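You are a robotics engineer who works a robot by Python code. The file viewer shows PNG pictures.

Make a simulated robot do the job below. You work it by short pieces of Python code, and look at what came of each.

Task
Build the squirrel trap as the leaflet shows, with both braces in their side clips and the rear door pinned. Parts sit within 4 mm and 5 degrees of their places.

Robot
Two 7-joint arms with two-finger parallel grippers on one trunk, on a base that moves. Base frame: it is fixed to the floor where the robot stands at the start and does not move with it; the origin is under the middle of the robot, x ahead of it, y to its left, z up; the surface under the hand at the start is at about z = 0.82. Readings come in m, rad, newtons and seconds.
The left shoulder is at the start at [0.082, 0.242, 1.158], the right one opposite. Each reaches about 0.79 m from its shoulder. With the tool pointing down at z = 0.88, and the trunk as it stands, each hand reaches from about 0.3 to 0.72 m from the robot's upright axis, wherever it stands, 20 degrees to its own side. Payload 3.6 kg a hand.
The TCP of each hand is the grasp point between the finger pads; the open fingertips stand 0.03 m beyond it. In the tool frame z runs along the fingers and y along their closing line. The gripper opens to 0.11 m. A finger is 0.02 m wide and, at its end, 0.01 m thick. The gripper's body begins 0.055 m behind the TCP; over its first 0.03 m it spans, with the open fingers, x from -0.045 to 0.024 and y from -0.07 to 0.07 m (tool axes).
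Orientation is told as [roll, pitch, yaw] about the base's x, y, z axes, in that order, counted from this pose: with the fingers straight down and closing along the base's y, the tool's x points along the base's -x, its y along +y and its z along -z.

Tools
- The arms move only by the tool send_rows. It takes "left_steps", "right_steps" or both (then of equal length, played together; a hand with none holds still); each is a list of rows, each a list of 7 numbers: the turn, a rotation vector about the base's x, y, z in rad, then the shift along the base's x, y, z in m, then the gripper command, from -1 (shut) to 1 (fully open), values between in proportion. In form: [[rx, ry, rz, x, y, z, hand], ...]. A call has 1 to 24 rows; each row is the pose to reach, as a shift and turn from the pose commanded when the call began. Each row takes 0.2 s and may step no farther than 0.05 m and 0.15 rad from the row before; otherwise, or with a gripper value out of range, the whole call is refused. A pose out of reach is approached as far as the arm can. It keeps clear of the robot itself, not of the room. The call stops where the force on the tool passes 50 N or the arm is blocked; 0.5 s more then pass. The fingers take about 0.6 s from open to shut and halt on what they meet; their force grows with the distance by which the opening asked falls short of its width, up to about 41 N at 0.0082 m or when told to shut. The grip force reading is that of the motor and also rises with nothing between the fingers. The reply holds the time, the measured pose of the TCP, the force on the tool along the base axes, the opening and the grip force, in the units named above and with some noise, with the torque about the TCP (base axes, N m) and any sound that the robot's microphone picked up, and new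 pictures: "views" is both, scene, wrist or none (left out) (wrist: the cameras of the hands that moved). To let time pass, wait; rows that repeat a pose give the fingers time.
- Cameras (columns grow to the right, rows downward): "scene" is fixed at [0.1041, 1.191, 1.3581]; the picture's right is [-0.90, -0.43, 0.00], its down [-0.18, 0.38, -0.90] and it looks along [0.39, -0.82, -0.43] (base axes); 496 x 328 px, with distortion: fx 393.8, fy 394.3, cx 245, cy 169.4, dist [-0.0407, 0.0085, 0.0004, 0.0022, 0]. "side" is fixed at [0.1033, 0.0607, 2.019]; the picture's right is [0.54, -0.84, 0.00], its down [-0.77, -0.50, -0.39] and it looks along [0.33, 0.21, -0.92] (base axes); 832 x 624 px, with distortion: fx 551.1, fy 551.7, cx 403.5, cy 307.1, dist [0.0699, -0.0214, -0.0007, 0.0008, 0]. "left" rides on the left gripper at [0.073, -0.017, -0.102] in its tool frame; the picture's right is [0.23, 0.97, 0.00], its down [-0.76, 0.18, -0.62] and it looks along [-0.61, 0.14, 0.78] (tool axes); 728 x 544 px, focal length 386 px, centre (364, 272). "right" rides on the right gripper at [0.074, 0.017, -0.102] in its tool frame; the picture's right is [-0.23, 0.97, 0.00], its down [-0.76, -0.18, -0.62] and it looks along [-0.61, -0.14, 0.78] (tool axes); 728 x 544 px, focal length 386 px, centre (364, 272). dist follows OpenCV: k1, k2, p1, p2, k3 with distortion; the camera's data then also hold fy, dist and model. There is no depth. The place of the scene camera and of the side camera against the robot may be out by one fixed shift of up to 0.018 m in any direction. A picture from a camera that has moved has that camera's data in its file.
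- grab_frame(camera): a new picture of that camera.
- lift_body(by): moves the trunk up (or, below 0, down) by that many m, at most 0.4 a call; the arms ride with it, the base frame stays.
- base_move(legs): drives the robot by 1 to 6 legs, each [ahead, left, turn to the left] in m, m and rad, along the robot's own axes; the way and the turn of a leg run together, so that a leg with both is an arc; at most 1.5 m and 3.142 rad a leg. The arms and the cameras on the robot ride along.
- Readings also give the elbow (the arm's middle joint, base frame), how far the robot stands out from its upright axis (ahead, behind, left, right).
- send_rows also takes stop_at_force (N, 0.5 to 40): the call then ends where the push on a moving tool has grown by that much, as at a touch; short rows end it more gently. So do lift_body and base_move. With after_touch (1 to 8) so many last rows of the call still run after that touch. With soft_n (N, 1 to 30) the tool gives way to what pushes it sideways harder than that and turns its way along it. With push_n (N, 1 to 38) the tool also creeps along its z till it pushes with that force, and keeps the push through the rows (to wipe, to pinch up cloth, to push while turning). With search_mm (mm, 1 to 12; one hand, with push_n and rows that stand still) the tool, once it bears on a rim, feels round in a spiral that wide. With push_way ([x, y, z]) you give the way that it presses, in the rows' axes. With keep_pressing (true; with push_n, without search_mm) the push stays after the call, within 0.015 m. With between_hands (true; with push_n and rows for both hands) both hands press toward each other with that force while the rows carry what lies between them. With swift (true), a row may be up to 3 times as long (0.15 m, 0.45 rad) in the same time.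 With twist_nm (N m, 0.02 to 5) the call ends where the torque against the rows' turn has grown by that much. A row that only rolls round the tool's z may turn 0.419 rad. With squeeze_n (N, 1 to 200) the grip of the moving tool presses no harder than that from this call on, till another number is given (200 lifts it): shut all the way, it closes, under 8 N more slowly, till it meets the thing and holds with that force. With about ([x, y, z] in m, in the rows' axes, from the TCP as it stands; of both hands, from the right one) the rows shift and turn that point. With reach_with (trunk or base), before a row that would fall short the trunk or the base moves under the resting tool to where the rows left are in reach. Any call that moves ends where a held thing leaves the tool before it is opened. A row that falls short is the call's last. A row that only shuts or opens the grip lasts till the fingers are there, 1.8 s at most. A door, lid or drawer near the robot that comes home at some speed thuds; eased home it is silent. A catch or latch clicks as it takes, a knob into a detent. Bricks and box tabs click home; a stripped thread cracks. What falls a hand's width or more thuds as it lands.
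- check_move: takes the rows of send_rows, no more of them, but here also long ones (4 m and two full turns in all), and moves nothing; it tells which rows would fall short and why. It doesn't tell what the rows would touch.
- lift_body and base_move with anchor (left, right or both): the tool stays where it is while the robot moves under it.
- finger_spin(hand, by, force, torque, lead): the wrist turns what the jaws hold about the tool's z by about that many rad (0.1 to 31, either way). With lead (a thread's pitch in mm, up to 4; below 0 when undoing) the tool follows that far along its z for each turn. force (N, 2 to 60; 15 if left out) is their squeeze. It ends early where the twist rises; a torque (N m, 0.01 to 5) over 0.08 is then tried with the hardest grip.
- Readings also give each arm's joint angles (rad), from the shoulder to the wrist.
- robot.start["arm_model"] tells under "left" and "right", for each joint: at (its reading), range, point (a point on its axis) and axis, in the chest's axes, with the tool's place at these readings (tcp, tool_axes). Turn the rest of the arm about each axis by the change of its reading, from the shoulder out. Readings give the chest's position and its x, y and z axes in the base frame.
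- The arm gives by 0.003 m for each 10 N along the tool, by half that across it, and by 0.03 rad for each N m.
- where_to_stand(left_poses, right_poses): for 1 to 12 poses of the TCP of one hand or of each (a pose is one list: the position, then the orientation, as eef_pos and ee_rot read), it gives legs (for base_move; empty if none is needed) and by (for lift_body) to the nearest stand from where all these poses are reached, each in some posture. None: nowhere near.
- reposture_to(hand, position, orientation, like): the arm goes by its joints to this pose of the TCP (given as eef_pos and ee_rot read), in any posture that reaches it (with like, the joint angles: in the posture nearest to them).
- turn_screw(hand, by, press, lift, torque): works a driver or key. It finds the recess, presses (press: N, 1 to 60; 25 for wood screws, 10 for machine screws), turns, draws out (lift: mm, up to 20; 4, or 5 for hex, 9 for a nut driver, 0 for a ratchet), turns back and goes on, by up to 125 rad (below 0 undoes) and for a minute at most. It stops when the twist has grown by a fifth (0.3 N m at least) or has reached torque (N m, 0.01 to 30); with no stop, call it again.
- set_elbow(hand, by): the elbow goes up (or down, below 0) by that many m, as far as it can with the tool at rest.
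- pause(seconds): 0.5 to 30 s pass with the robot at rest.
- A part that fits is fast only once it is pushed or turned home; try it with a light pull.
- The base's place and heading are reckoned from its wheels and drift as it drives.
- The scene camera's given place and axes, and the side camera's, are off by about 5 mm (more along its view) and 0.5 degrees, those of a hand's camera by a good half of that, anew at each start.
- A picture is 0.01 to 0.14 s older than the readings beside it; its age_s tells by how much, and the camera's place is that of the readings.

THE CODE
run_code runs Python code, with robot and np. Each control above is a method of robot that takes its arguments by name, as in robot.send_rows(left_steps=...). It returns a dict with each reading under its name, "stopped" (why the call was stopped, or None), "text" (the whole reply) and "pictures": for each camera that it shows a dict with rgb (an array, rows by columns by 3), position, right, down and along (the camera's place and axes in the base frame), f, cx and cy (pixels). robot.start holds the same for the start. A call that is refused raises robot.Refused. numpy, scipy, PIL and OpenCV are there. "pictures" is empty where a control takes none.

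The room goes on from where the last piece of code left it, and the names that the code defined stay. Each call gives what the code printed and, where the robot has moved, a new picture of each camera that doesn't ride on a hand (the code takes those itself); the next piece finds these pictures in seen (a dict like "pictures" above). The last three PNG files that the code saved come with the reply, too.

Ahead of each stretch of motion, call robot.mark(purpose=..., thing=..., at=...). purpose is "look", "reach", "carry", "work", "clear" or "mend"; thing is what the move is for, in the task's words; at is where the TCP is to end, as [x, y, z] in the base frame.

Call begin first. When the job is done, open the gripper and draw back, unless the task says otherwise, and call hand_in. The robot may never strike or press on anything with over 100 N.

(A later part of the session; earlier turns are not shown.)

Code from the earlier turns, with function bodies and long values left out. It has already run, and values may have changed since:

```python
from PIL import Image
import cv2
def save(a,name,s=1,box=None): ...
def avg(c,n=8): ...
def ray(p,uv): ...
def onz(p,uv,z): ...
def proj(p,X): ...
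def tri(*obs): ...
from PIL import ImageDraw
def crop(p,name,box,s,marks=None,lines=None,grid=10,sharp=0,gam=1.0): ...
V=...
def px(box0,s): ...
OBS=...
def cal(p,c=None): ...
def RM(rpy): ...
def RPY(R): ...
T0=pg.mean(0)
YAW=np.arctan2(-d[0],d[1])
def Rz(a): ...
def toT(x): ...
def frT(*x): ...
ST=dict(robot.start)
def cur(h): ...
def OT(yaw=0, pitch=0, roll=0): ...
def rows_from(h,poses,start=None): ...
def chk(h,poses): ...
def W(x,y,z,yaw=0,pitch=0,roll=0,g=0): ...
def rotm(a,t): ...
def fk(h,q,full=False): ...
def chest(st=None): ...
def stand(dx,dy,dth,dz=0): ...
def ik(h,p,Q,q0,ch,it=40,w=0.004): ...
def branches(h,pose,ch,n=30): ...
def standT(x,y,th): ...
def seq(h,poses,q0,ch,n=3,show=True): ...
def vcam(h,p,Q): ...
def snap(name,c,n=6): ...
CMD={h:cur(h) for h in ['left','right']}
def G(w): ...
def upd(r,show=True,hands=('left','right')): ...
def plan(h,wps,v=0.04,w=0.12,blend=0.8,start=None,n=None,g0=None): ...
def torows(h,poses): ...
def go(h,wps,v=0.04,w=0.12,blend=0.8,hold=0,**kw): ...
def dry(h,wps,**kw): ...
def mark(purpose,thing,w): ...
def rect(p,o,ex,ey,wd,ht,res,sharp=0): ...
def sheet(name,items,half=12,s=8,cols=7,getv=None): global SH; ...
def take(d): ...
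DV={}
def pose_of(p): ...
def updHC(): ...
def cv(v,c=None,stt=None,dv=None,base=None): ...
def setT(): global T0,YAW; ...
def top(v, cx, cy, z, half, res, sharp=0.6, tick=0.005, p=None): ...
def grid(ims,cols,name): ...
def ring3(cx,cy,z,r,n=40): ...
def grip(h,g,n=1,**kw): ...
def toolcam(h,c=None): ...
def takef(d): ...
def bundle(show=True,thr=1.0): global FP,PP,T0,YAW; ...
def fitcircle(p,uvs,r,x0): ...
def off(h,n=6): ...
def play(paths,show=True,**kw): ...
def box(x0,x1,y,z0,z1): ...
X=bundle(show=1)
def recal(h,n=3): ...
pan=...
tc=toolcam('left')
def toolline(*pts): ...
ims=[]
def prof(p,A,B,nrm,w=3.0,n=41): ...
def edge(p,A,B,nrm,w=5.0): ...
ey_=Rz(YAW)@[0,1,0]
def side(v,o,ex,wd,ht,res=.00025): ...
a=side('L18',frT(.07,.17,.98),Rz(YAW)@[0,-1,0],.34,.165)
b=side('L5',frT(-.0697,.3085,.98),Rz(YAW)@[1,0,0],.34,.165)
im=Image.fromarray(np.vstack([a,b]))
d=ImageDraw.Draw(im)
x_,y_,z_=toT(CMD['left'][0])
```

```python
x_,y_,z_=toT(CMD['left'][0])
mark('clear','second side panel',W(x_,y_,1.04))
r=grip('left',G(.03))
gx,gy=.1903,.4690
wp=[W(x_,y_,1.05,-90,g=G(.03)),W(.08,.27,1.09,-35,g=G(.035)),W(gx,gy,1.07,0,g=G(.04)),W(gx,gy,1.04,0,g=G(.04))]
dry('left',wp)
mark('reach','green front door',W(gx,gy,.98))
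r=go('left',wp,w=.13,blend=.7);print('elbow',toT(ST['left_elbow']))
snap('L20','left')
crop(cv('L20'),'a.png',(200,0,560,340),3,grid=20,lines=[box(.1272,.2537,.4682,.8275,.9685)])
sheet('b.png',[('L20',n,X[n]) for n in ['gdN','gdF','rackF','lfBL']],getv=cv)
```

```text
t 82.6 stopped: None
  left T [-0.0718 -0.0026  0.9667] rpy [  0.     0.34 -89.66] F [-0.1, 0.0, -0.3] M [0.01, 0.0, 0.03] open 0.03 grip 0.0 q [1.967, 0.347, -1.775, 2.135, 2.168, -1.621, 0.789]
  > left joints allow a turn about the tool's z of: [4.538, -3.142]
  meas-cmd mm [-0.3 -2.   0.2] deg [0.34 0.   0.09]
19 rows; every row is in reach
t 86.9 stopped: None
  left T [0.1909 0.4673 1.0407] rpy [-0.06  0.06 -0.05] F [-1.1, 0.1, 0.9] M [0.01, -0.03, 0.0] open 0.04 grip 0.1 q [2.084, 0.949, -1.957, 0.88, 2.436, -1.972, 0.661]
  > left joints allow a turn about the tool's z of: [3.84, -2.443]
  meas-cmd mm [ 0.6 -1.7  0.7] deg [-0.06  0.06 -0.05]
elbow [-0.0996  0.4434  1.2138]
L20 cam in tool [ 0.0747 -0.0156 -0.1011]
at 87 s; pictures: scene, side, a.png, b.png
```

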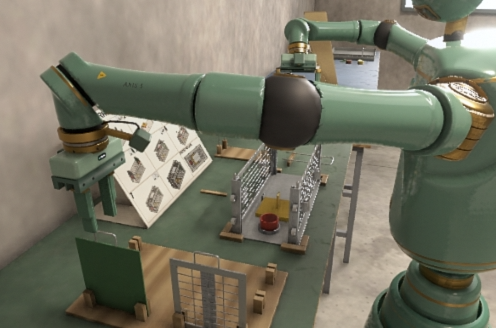

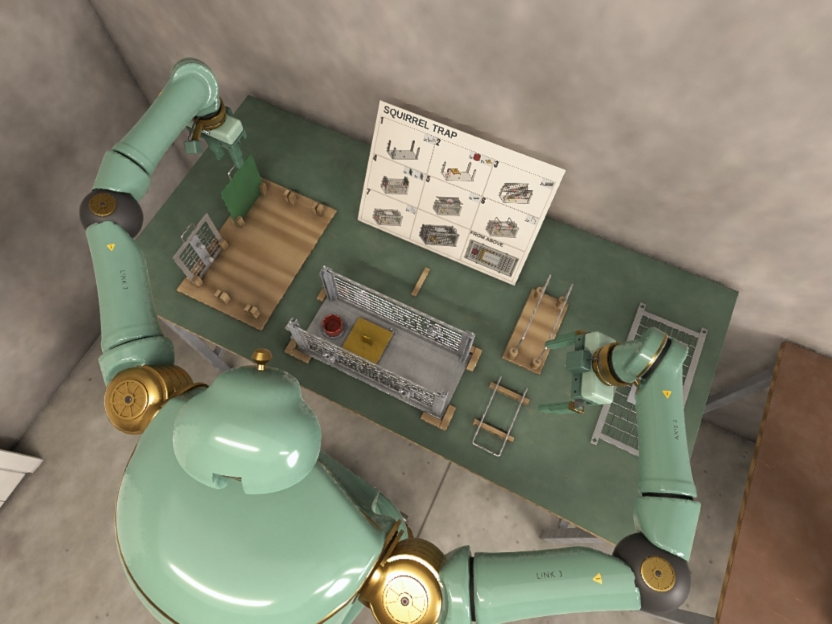

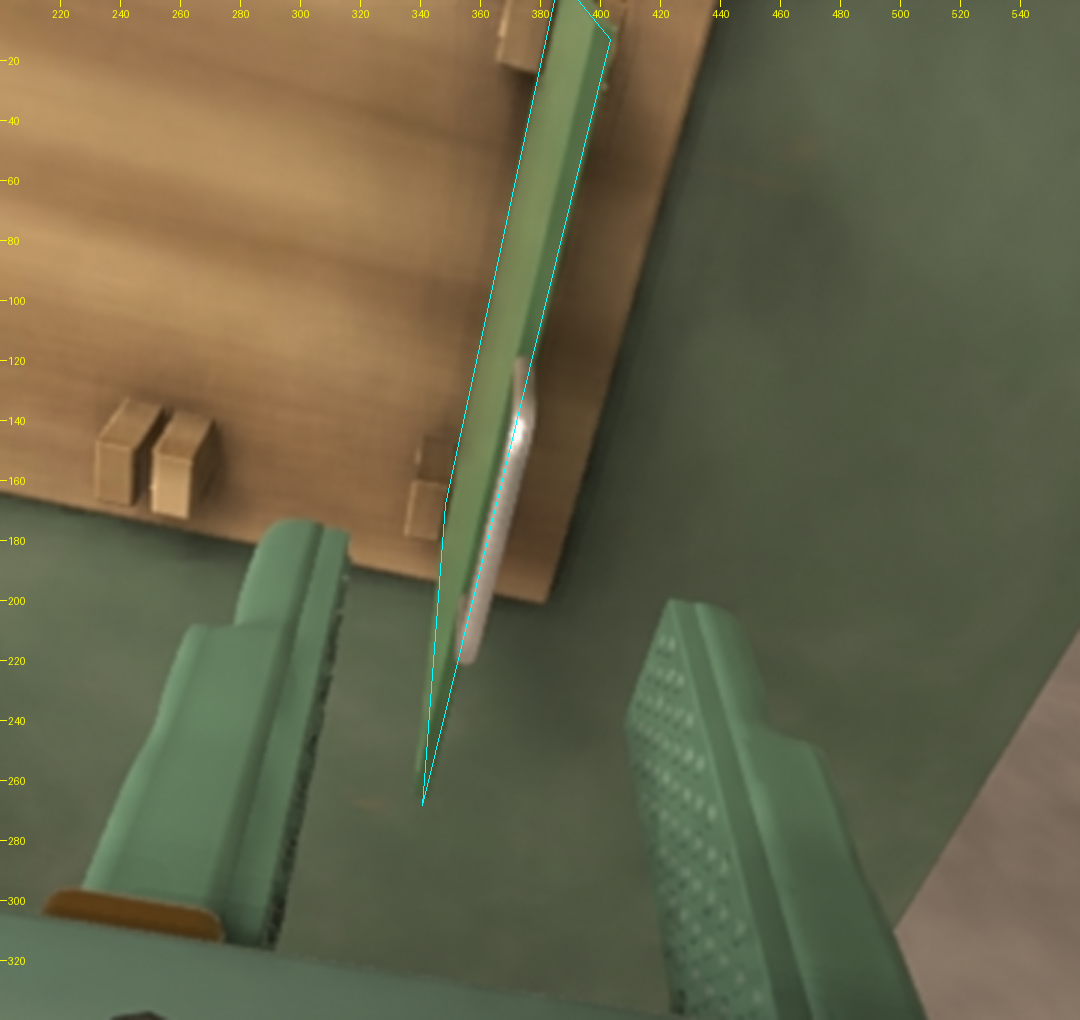

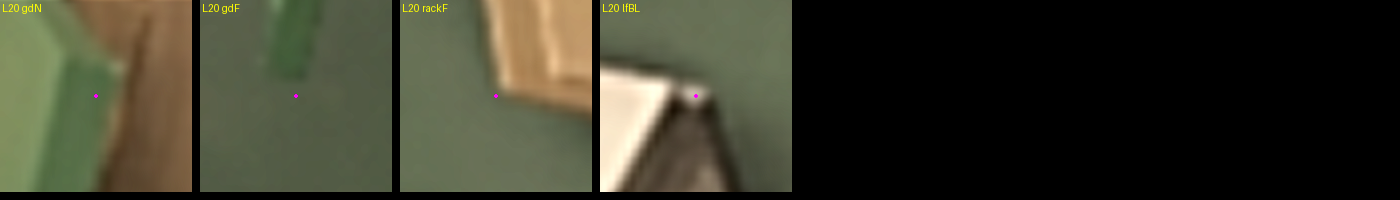

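```python
take({('L20','gdN'):(96,57),('L20','gdF'):(288,80),('L20','rackF'):(502,89)})
X=bundle(show=0)
L=cv('L20'); print([toT(X[n]) for n in ['gdN','gdF']],DV['L20']*1000,T0,np.degrees(YAW))
print([toT(onz(L,OBS[n]['L20'],.968)) for n in ['gdN','gdF']], toT(V['L20']['tcp'][0]))
recal('left',2)
gx=float(np.mean([toT(X[n])[0] for n in ['gdN','gdF']]))-.0005; print(gx)
gy=.4688
r=go('left',[W(gx,gy,.979,0,g=G(.03))],v=.025)
r=grip('left',-1)
snap('L21','left')
crop(dict(toolcam('left'),rgb=V['L21']['rgb']),'a.png',(300,0,480,260),4,grid=10,lines=[toolline([.063,-.0015,.1515],[-.063,-.0015,.1515]),toolline([.063,-.0015,.011],[-.05,-.0015,.011])])
```

```text
[array([0.1266, 0.4672, 0.9693]), array([0.2534, 0.4678, 0.9679])] [ 0.465   0.0924  0.1146  0.0226 -0.5514 -0.0191] [0.3984 0.3074 0.    ] 6.938921296182867
[array([0.1266, 0.4673, 0.968 ]), array([0.2533, 0.4678, 0.968 ])] [0.1911 0.4672 1.0407]
cmd offset [ 0.1594 -1.8553  0.45  ]
0.1894946305402963
t 88.0 stopped: None
  left T [0.1915 0.4691 0.9789] rpy [ 0.06  0.17 -0.06] F [0.9, -0.1, 0.8] M [-0.01, 0.0, 0.02] open 0.0306 grip 0.2 q [1.993, 0.974, -1.997, 0.93, 2.37, -1.784, 0.586]
  > left joints allow a turn about the tool's z of: [3.665, -2.618]
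  meas-cmd mm [ 2.   0.3 -0.1] deg [ 0.06  0.17 -0.06]
t 88.6 stopped: None
  left T [0.1906 0.4685 0.9798] rpy [ 0.06  0.17 -0.12] F [-0.6, 1.1, 0.4] M [0.13, -0.03, 0.04] open 0.0025 grip 41.1 q [1.993, 0.977, -1.998, 0.935, 2.367, -1.785, 0.59]
  > left joints allow a turn about the tool's z of: [3.665, -2.618]
  meas-cmd mm [ 1.1 -0.3  0.8] deg [ 0.06  0.17 -0.12]
L21 cam in tool [ 0.0736 -0.0161 -0.1009]
at 89 s; pictures: scene, side, a.png
```

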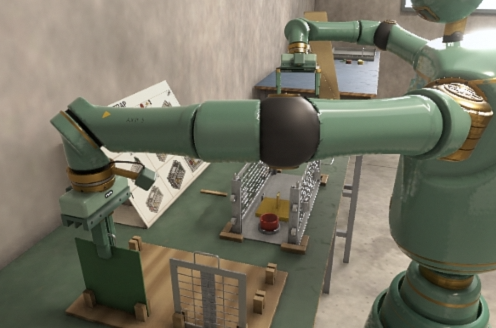

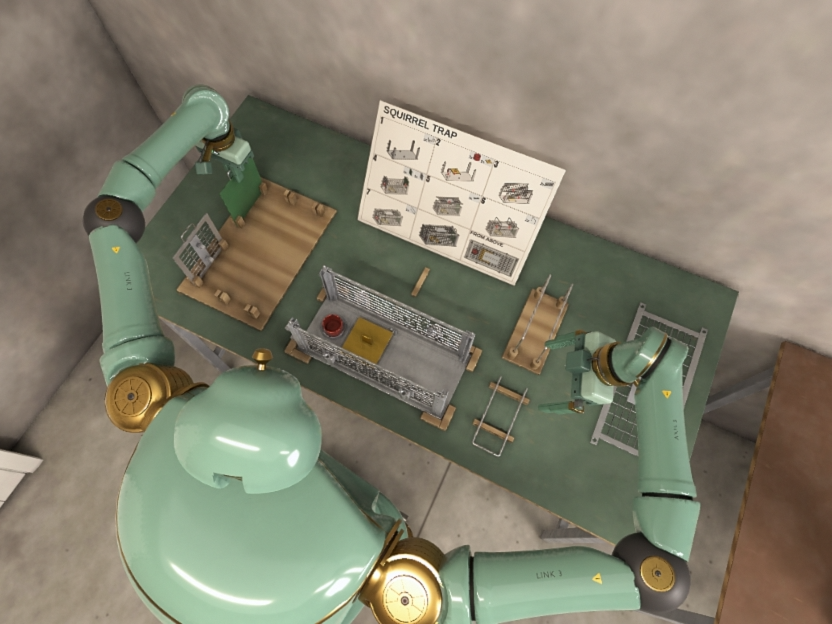

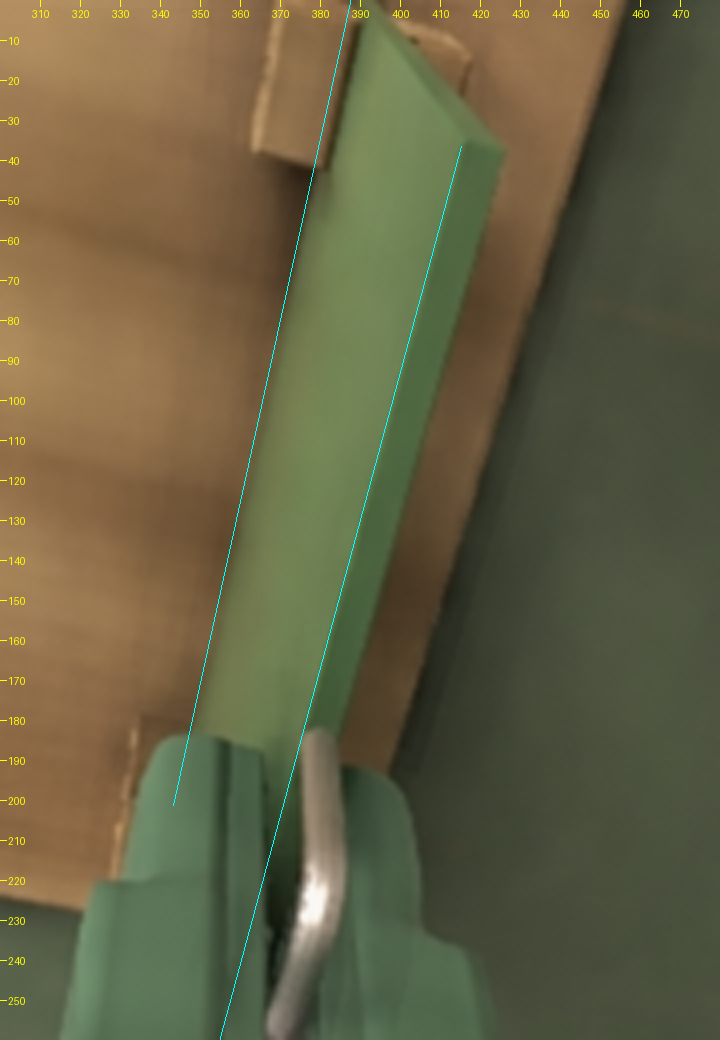

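```python
mark('carry','green front door',W(0,-.17,.975))
dx=-.0004
wp=[W(gx,gy,1.05,0,g=-1),W(.12,.33,1.155,0,g=-1),W(dx,-.17,1.155,0,g=-1),W(dx,-.17,1.128,0,g=-1)]
dry('left',wp)
r=go('left',wp,v=.04,blend=.6);print('elbow',toT(ST['left_elbow']))
snap('L22','left');snap('R22','right');snap('S22','side');snap('C22','scene')
crop(cv('R22'),'a.png',(270,190,490,340),6,grid=10,lines=[box(-.0632,.0632,-.17,.9765,1.1165)],marks=[X[n] for n in ['FNo','FNd','pegFN','FFo','FFd','pegFF']])
crop(cv('L22'),'b.png',(300,0,480,260),4,grid=10,lines=[box(-.0632,.0632,-.1715,.9765,1.1165),frT([[-.056,-.1755,.823],[-.056,-.1755,.966],[-.0756,-.1755,.966]]),frT([[-.056,-.1645,.823],[-.056,-.1645,.966],[-.0756,-.1645,.966]])])
```

```text
22 rows; every row is in reach
t 93.4 stopped: None
  left T [ 0.0004 -0.1711  1.1298] rpy [-0.06  0.06 -0.12] F [0.0, 0.6, -1.2] M [-0.02, 0.0, -0.01] open 0.0023 grip 41.0 q [2.204, -0.194, -1.616, 1.129, 2.705, -2.014, 2.117]
  > left joints allow a turn about the tool's z of: [5.76, -1.047]
  meas-cmd mm [ 0.8 -1.1  1.8] deg [-0.06  0.06 -0.12]
elbow [-0.0596  0.1106  1.2842]
L22 cam in tool [ 0.0732 -0.0158 -0.1008]
R22 cam in tool [ 0.0732  0.0167 -0.1026]
at 93 s; pictures: scene, side, a.png, b.png
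```

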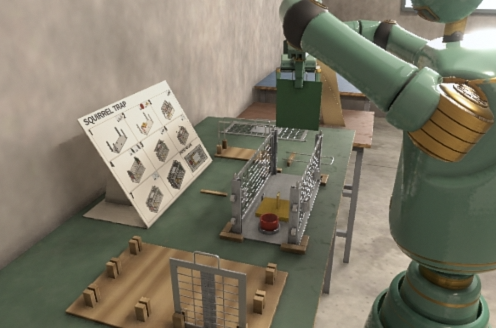

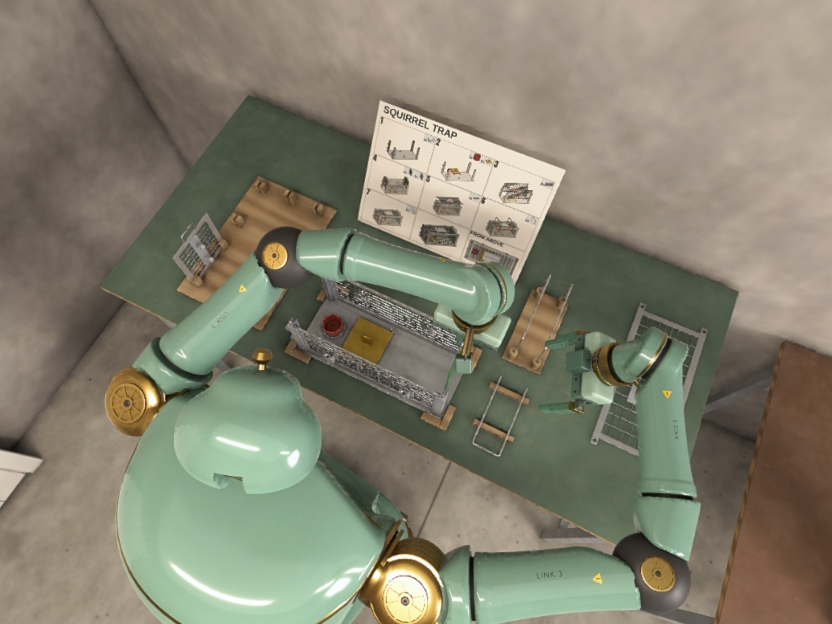

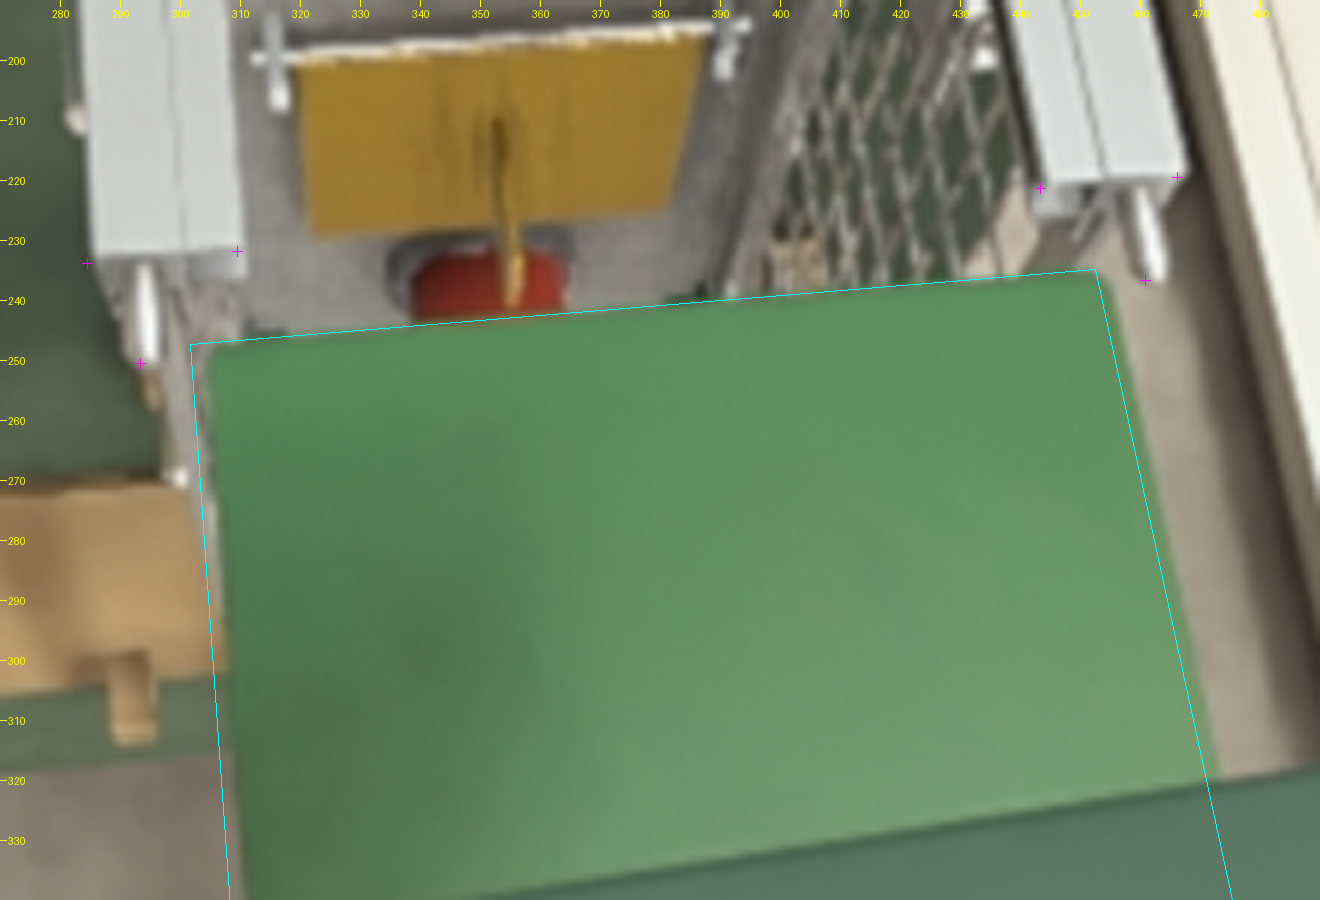

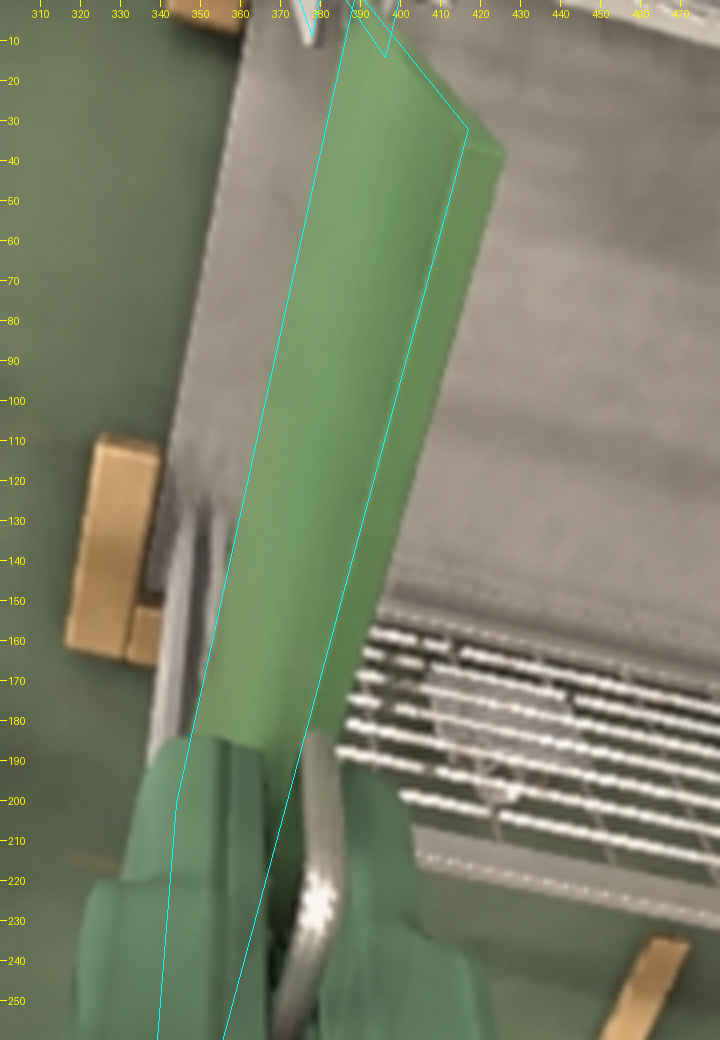

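```python
r=go('left',[W(dx+.0003,-.1698,.969,0,g=-1)],v=.01,stop_at_force=6);print('elbow',toT(ST['left_elbow']))
snap('L23','left');snap('R23','right')
crop(cv('R23'),'a.png',(250,70,500,340),4,grid=10)
crop(cv('L23'),'b.png',(150,0,600,340),3,grid=20)
```

```text
t 100.5 stopped: stopped in row 18 (left hand): the force on the tool changed by as much as was asked; the commanded pose now lies on the row's line, as far along as the tool got
  left T [ 0.0006 -0.1702  0.9753] rpy [-0.06  0.17 -0.12] F [0.5, 0.8, -0.3] M [-0.04, -0.01, 0.03] open 0.0023 grip 40.7 q [1.887, -0.166, -1.721, 1.297, 2.292, -1.737, 2.091]
  > left joints allow a turn about the tool's z of: [5.585, -1.396]
  > stopped in row 18 (left hand): the force on the tool changed by as much as was asked; the commanded pose now lies on the row's line, as far along as the tool got
  meas-cmd mm [ 0.7 -0.4  0. ] deg [-0.06  0.17 -0.12]
elbow [-0.0309  0.1172  1.1973]
L23 cam in tool [ 0.0727 -0.0168 -0.1021]
R23 cam in tool [ 0.0731  0.0167 -0.1025]
at 101 s; pictures: scene, side, a.png, b.png
```

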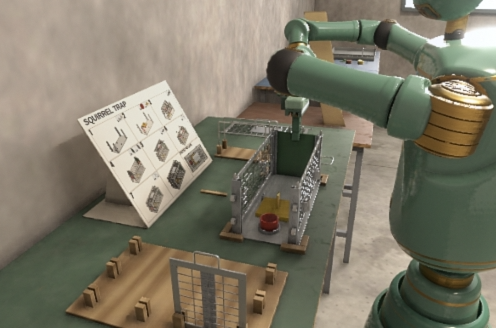

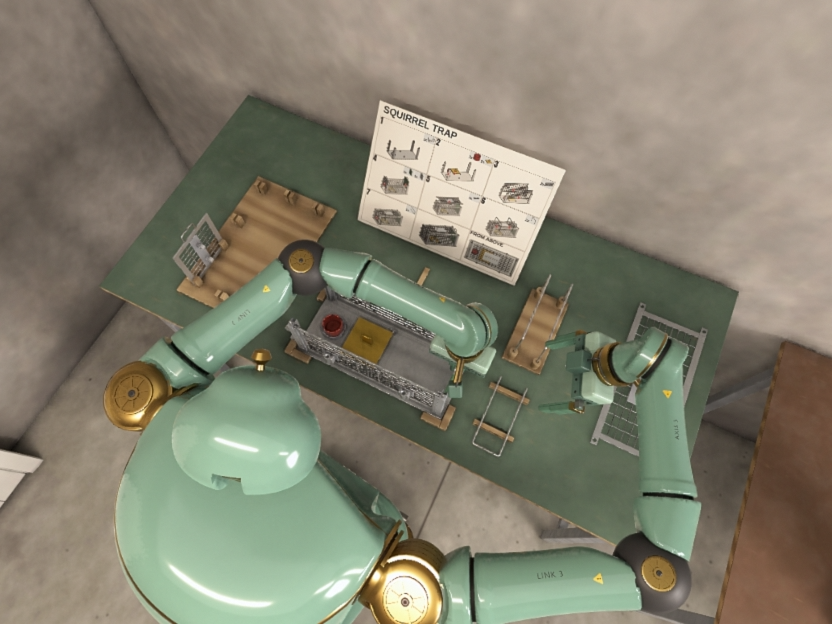

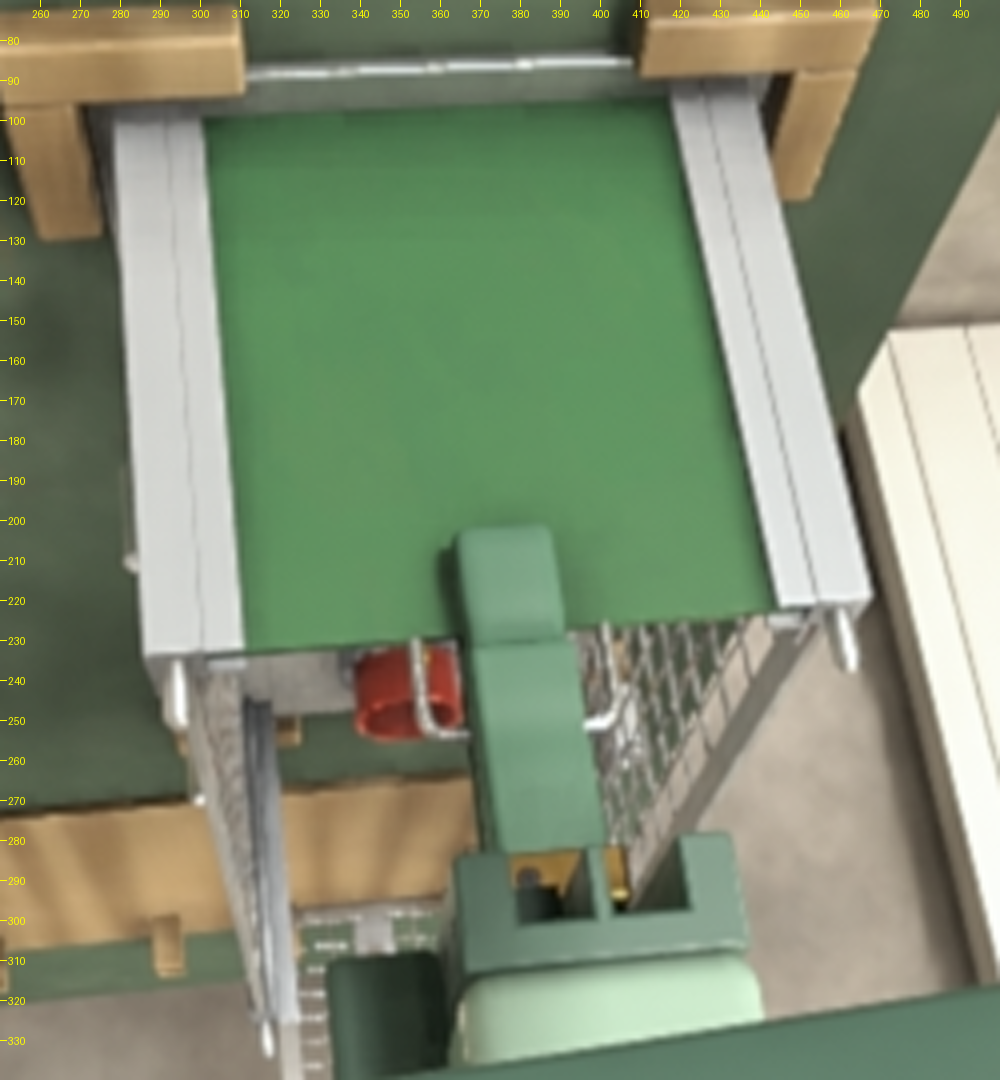

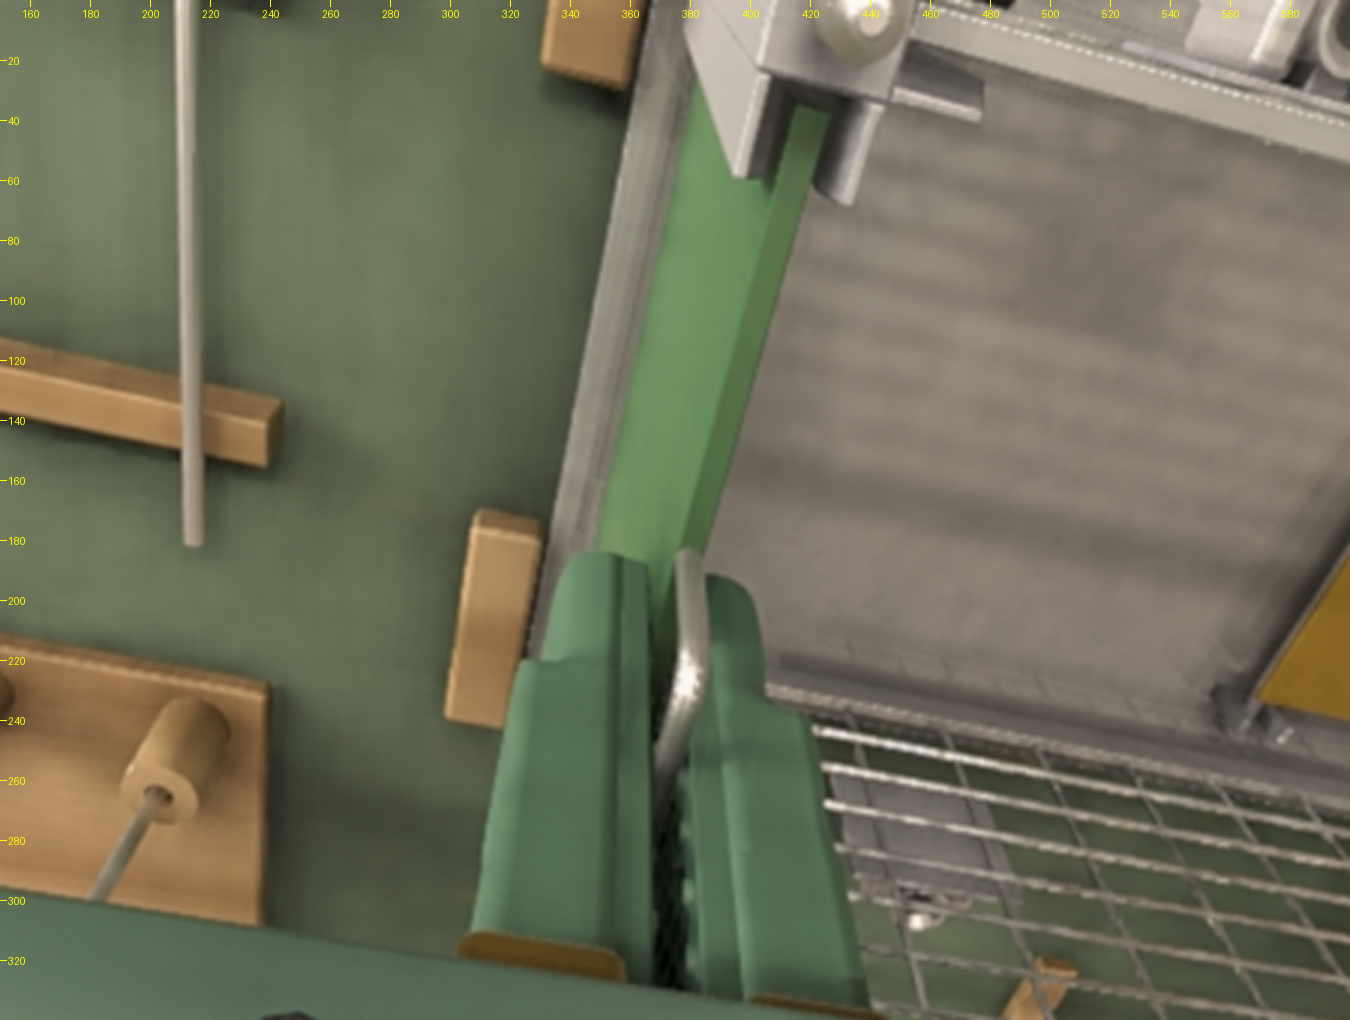

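```python
x_,y_,z_=toT(CMD['left'][0])
mark('clear','green front door',W(x_,y_,1.05))
r=grip('left',G(.03))
gx,gy=.0096,.4688
wp=[W(x_,y_,1.06,0,g=G(.03)),W(gx,gy,1.06,0,g=G(.035)),W(gx,gy,.979,0,g=G(.03))]
dry('left',wp)
mark('reach','rear door',wp[-1])
r=go('left',wp,v=.043,blend=.7);print('elbow',toT(ST['left_elbow']))
snap('L24','left')
crop(cv('L24'),'a.png',(280,0,480,300),4,grid=10,lines=[box(-.0527,.0728,.4675,.8275,.9685)])
```

```text
t 101.3 stopped: None
  left T [ 0.0003 -0.1698  0.9751] rpy [-0.06  0.17 -0.12] F [0.3, -0.4, 0.3] M [-0.02, 0.05, 0.0] open 0.0302 grip 0.1 q [1.887, -0.166, -1.721, 1.3, 2.292, -1.735, 2.093]
  > left joints allow a turn about the tool's z of: [5.585, -1.396]
  meas-cmd mm [ 0.4 -0.  -0.2] deg [-0.06  0.17 -0.12]
22 rows; every row is in reach
t 106.0 stopped: None
  left T [0.0093 0.4708 0.9783] rpy [0.   0.   0.22] F [-0.5, 0.6, -0.7] M [0.02, 0.02, -0.03] open 0.0306 grip 0.1 q [1.967, 1.627, -1.744, 1.855, 2.227, -1.986, 1.005]
  > left joints allow a turn about the tool's z of: [4.014, -1.92]
  meas-cmd mm [-0.3  2.  -0.7] deg [0.   0.   0.22]
elbow [-0.2687  0.5399  1.1563]
L24 cam in tool [ 0.0734 -0.0191 -0.1022]
at 106 s; pictures: scene, side, a.png
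```

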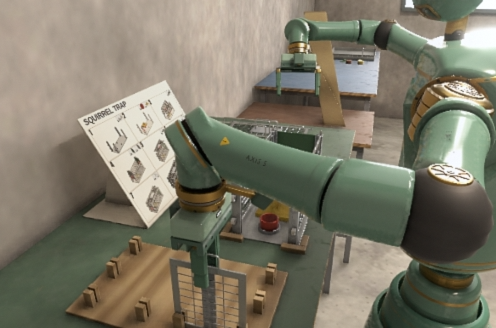

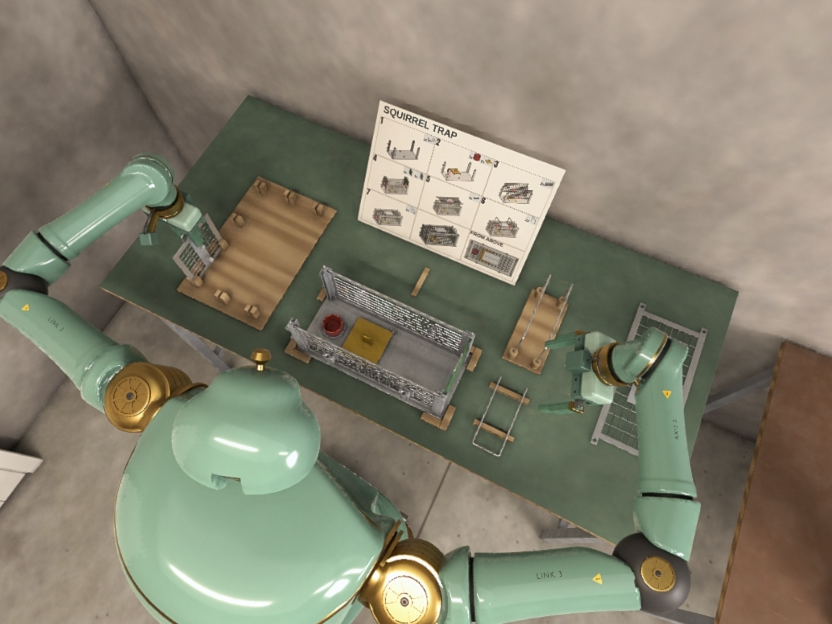

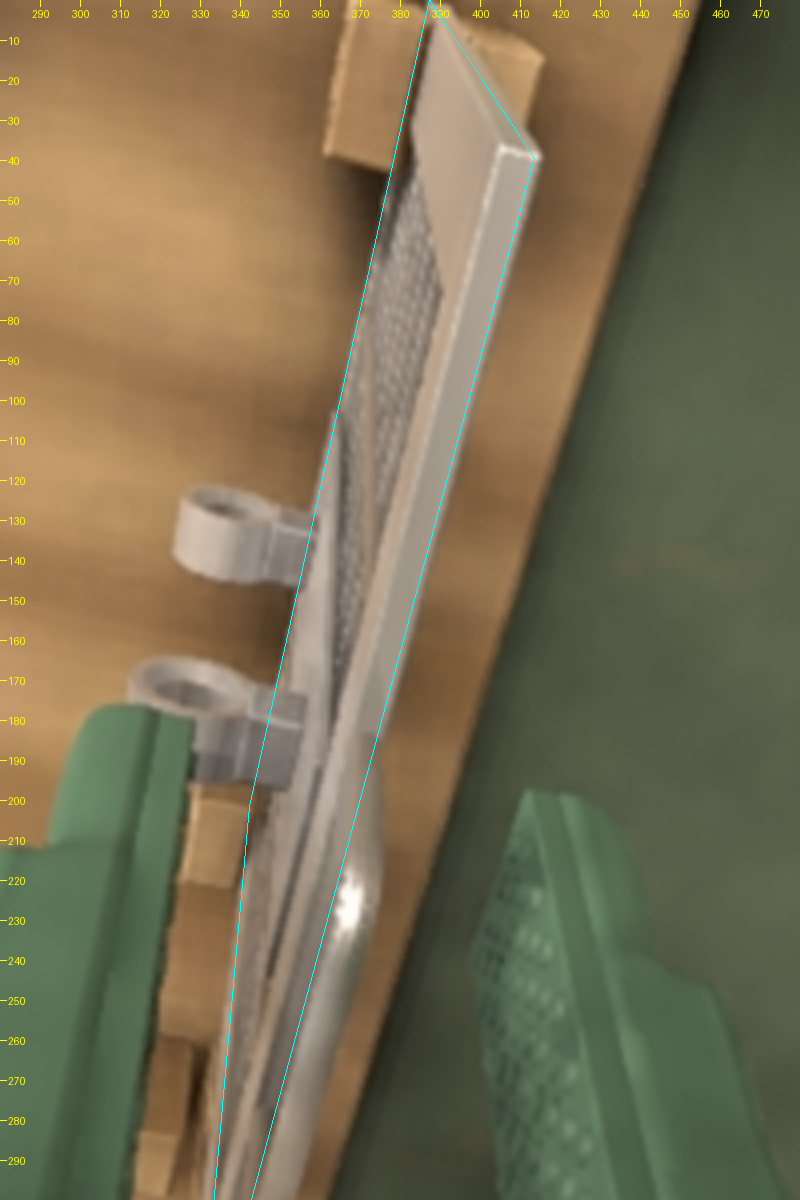

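```python
r=grip('left',-1)
mark('carry','rear door',W(0,.17,.975))
wp=[W(gx,gy,1.04,0,g=-1),W(.02,.38,1.12,-60,g=-1),W(.02,.29,1.155,-120,g=-1),W(0,.1697,1.155,-180,g=-1),W(0,.1697,1.127,-180,g=-1)]
dry('left',wp,w=.14,blend=.6)
if ST['left_opening']<.005:
    r=go('left',wp,v=.04,w=.14,blend=.6);print('elbow',toT(ST['left_elbow']))
    snap('L25','left');snap('R25','right');snap('S25','side');snap('C25','scene')
    crop(cv('C25'),'a.png',(215,110,325,210),9,grid=10,lines=[box(-.0632,.0632,.17,.9765,1.1165)],marks=[X[n] for n in ['RNo','RNd','pegRN','RFo','RFd','pegRF']])
    crop(cv('L25'),'b.png',(300,0,480,260),4,grid=10,lines=[box(-.0632,.0632,.1715,.9765,1.1165),frT([[.056,.1755,.823],[.056,.1755,.966],[.0756,.1755,.966]]),frT([[.056,.1645,.823],[.056,.1645,.966],[.0756,.1645,.966]])])
    crop(cv('R25'),'c.png',(300,300,420,345),10,grid=10,lines=[box(-.0632,.0632,.17,.9765,1.1165)],marks=[X[n] for n in ['pegRN','pegRF']])
```

```text
t 106.5 stopped: None
  left T [0.0098 0.4695 0.9797] rpy [-0.29  0.17  0.05] F [-0.3, -2.6, -0.6] M [-0.29, -0.03, -0.02] open 0.003 grip 41.1 q [1.967, 1.625, -1.744, 1.854, 2.232, -1.986, 1.004]
  > left joints allow a turn about the tool's z of: [4.014, -1.92]
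  meas-cmd mm [0.2 0.7 0.7] deg [-0.29  0.17  0.05]
27 rows; every row is in reach
t 112.8 stopped: None
  left T [0.0003 0.1696 1.1266] rpy [  -0.06    0.   -179.8 ] F [-0.7, 0.3, -2.6] M [0.01, -0.02, -0.01] open 0.003 grip 41.1 q [2.138, 0.901, -1.506, 2.047, 2.765, -2.234, -1.026]
  > left joints allow a turn about the tool's z of: [2.094, -4.712]
  meas-cmd mm [ 0.3 -0.1 -0.4] deg [0.06 0.   0.2 ]
elbow [-0.0977  0.4308  1.2475]
L25 cam in tool [ 0.0727 -0.0167 -0.1004]
R25 cam in tool [ 0.0731  0.0167 -0.1025]
at 113 s; pictures: scene, side, a.png, b.png, c.png
```

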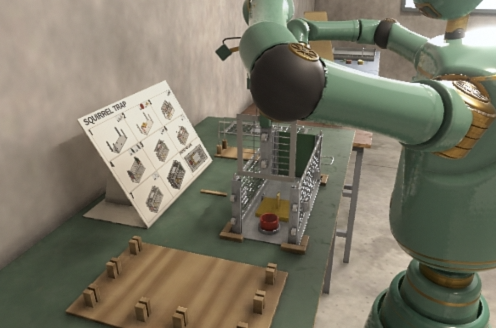

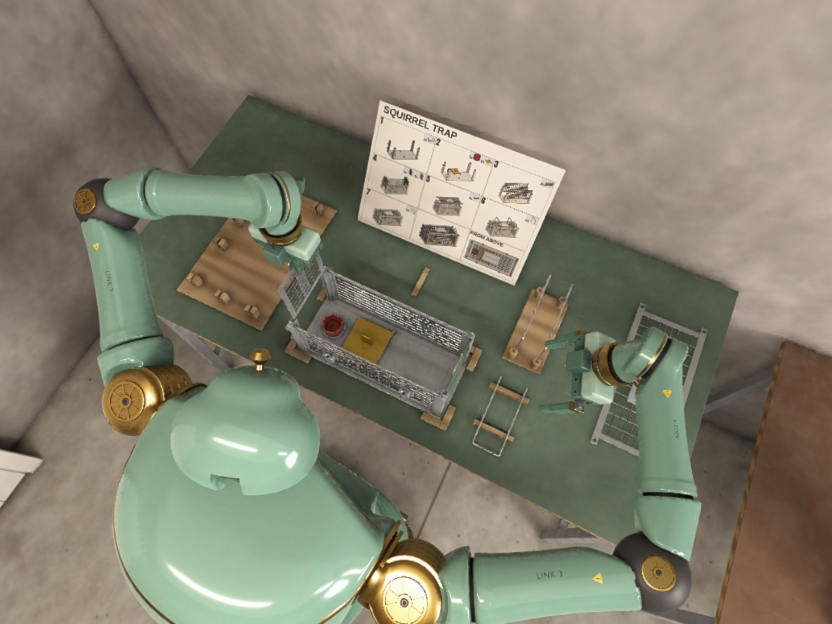

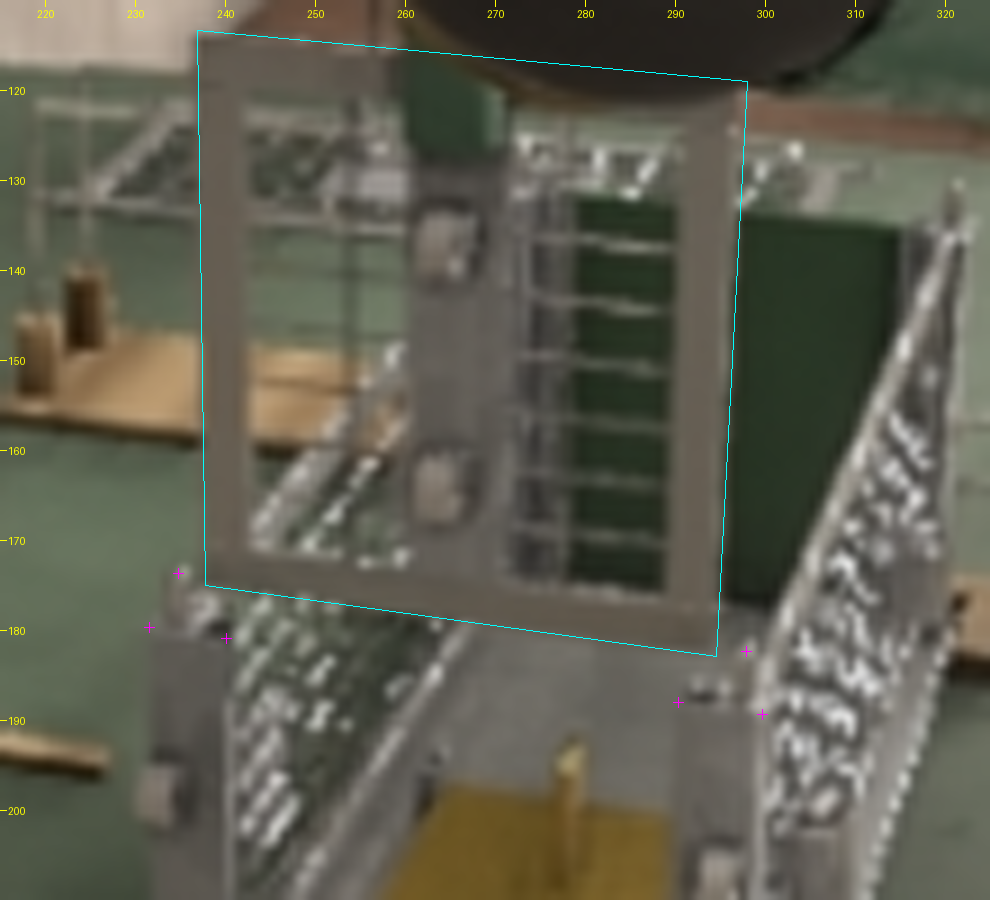

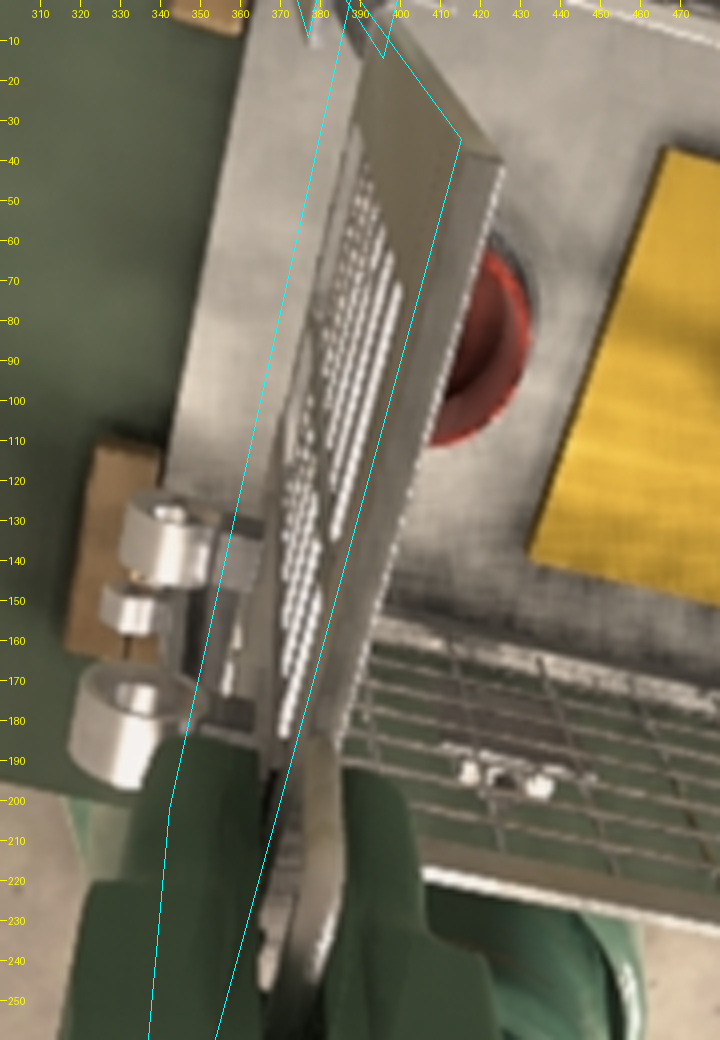

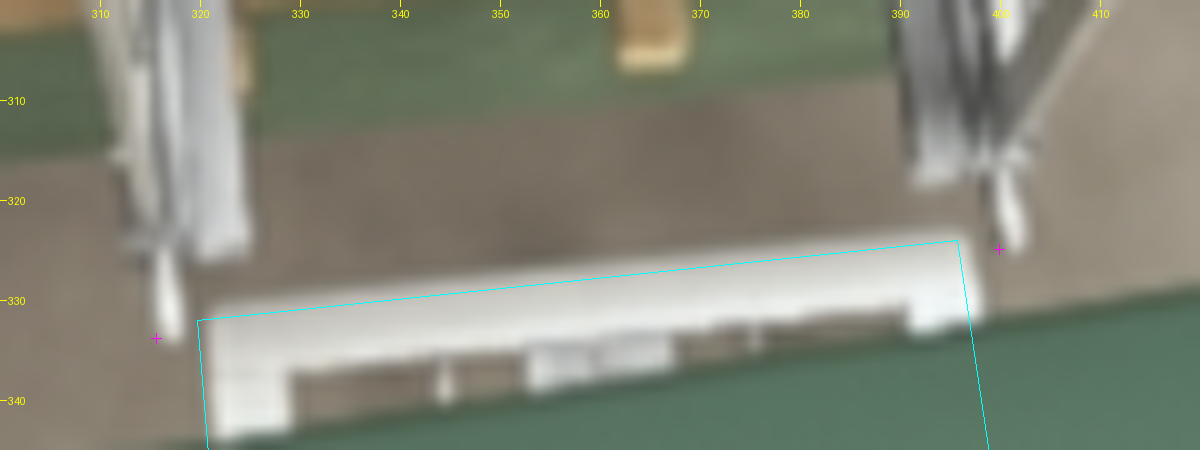

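```python
tc=toolcam('left'); p=dict(tc,rgb=V['L25']['rgb'])
crop(p,'a.png',(350,0,440,130),9,grid=10,sharp=.5,gam=1.2,lines=[toolline([.063,y,.1515],[0,y,.1515]) for y in (-.0015,.0015)]+[toolline([.063,-.0015,.011],[0,-.0015,.011])])
p=dict(tc,rgb=V['L22']['rgb'])
crop(p,'b.png',(350,0,440,130),9,grid=10,sharp=.5,lines=[toolline([.063,y,.1515],[0,y,.1515]) for y in (-.0015,.0015)]+[toolline([.063,-.0015,.011],[0,-.0015,.011])])
```

```text
at 113 s; pictures: a.png, b.png
```

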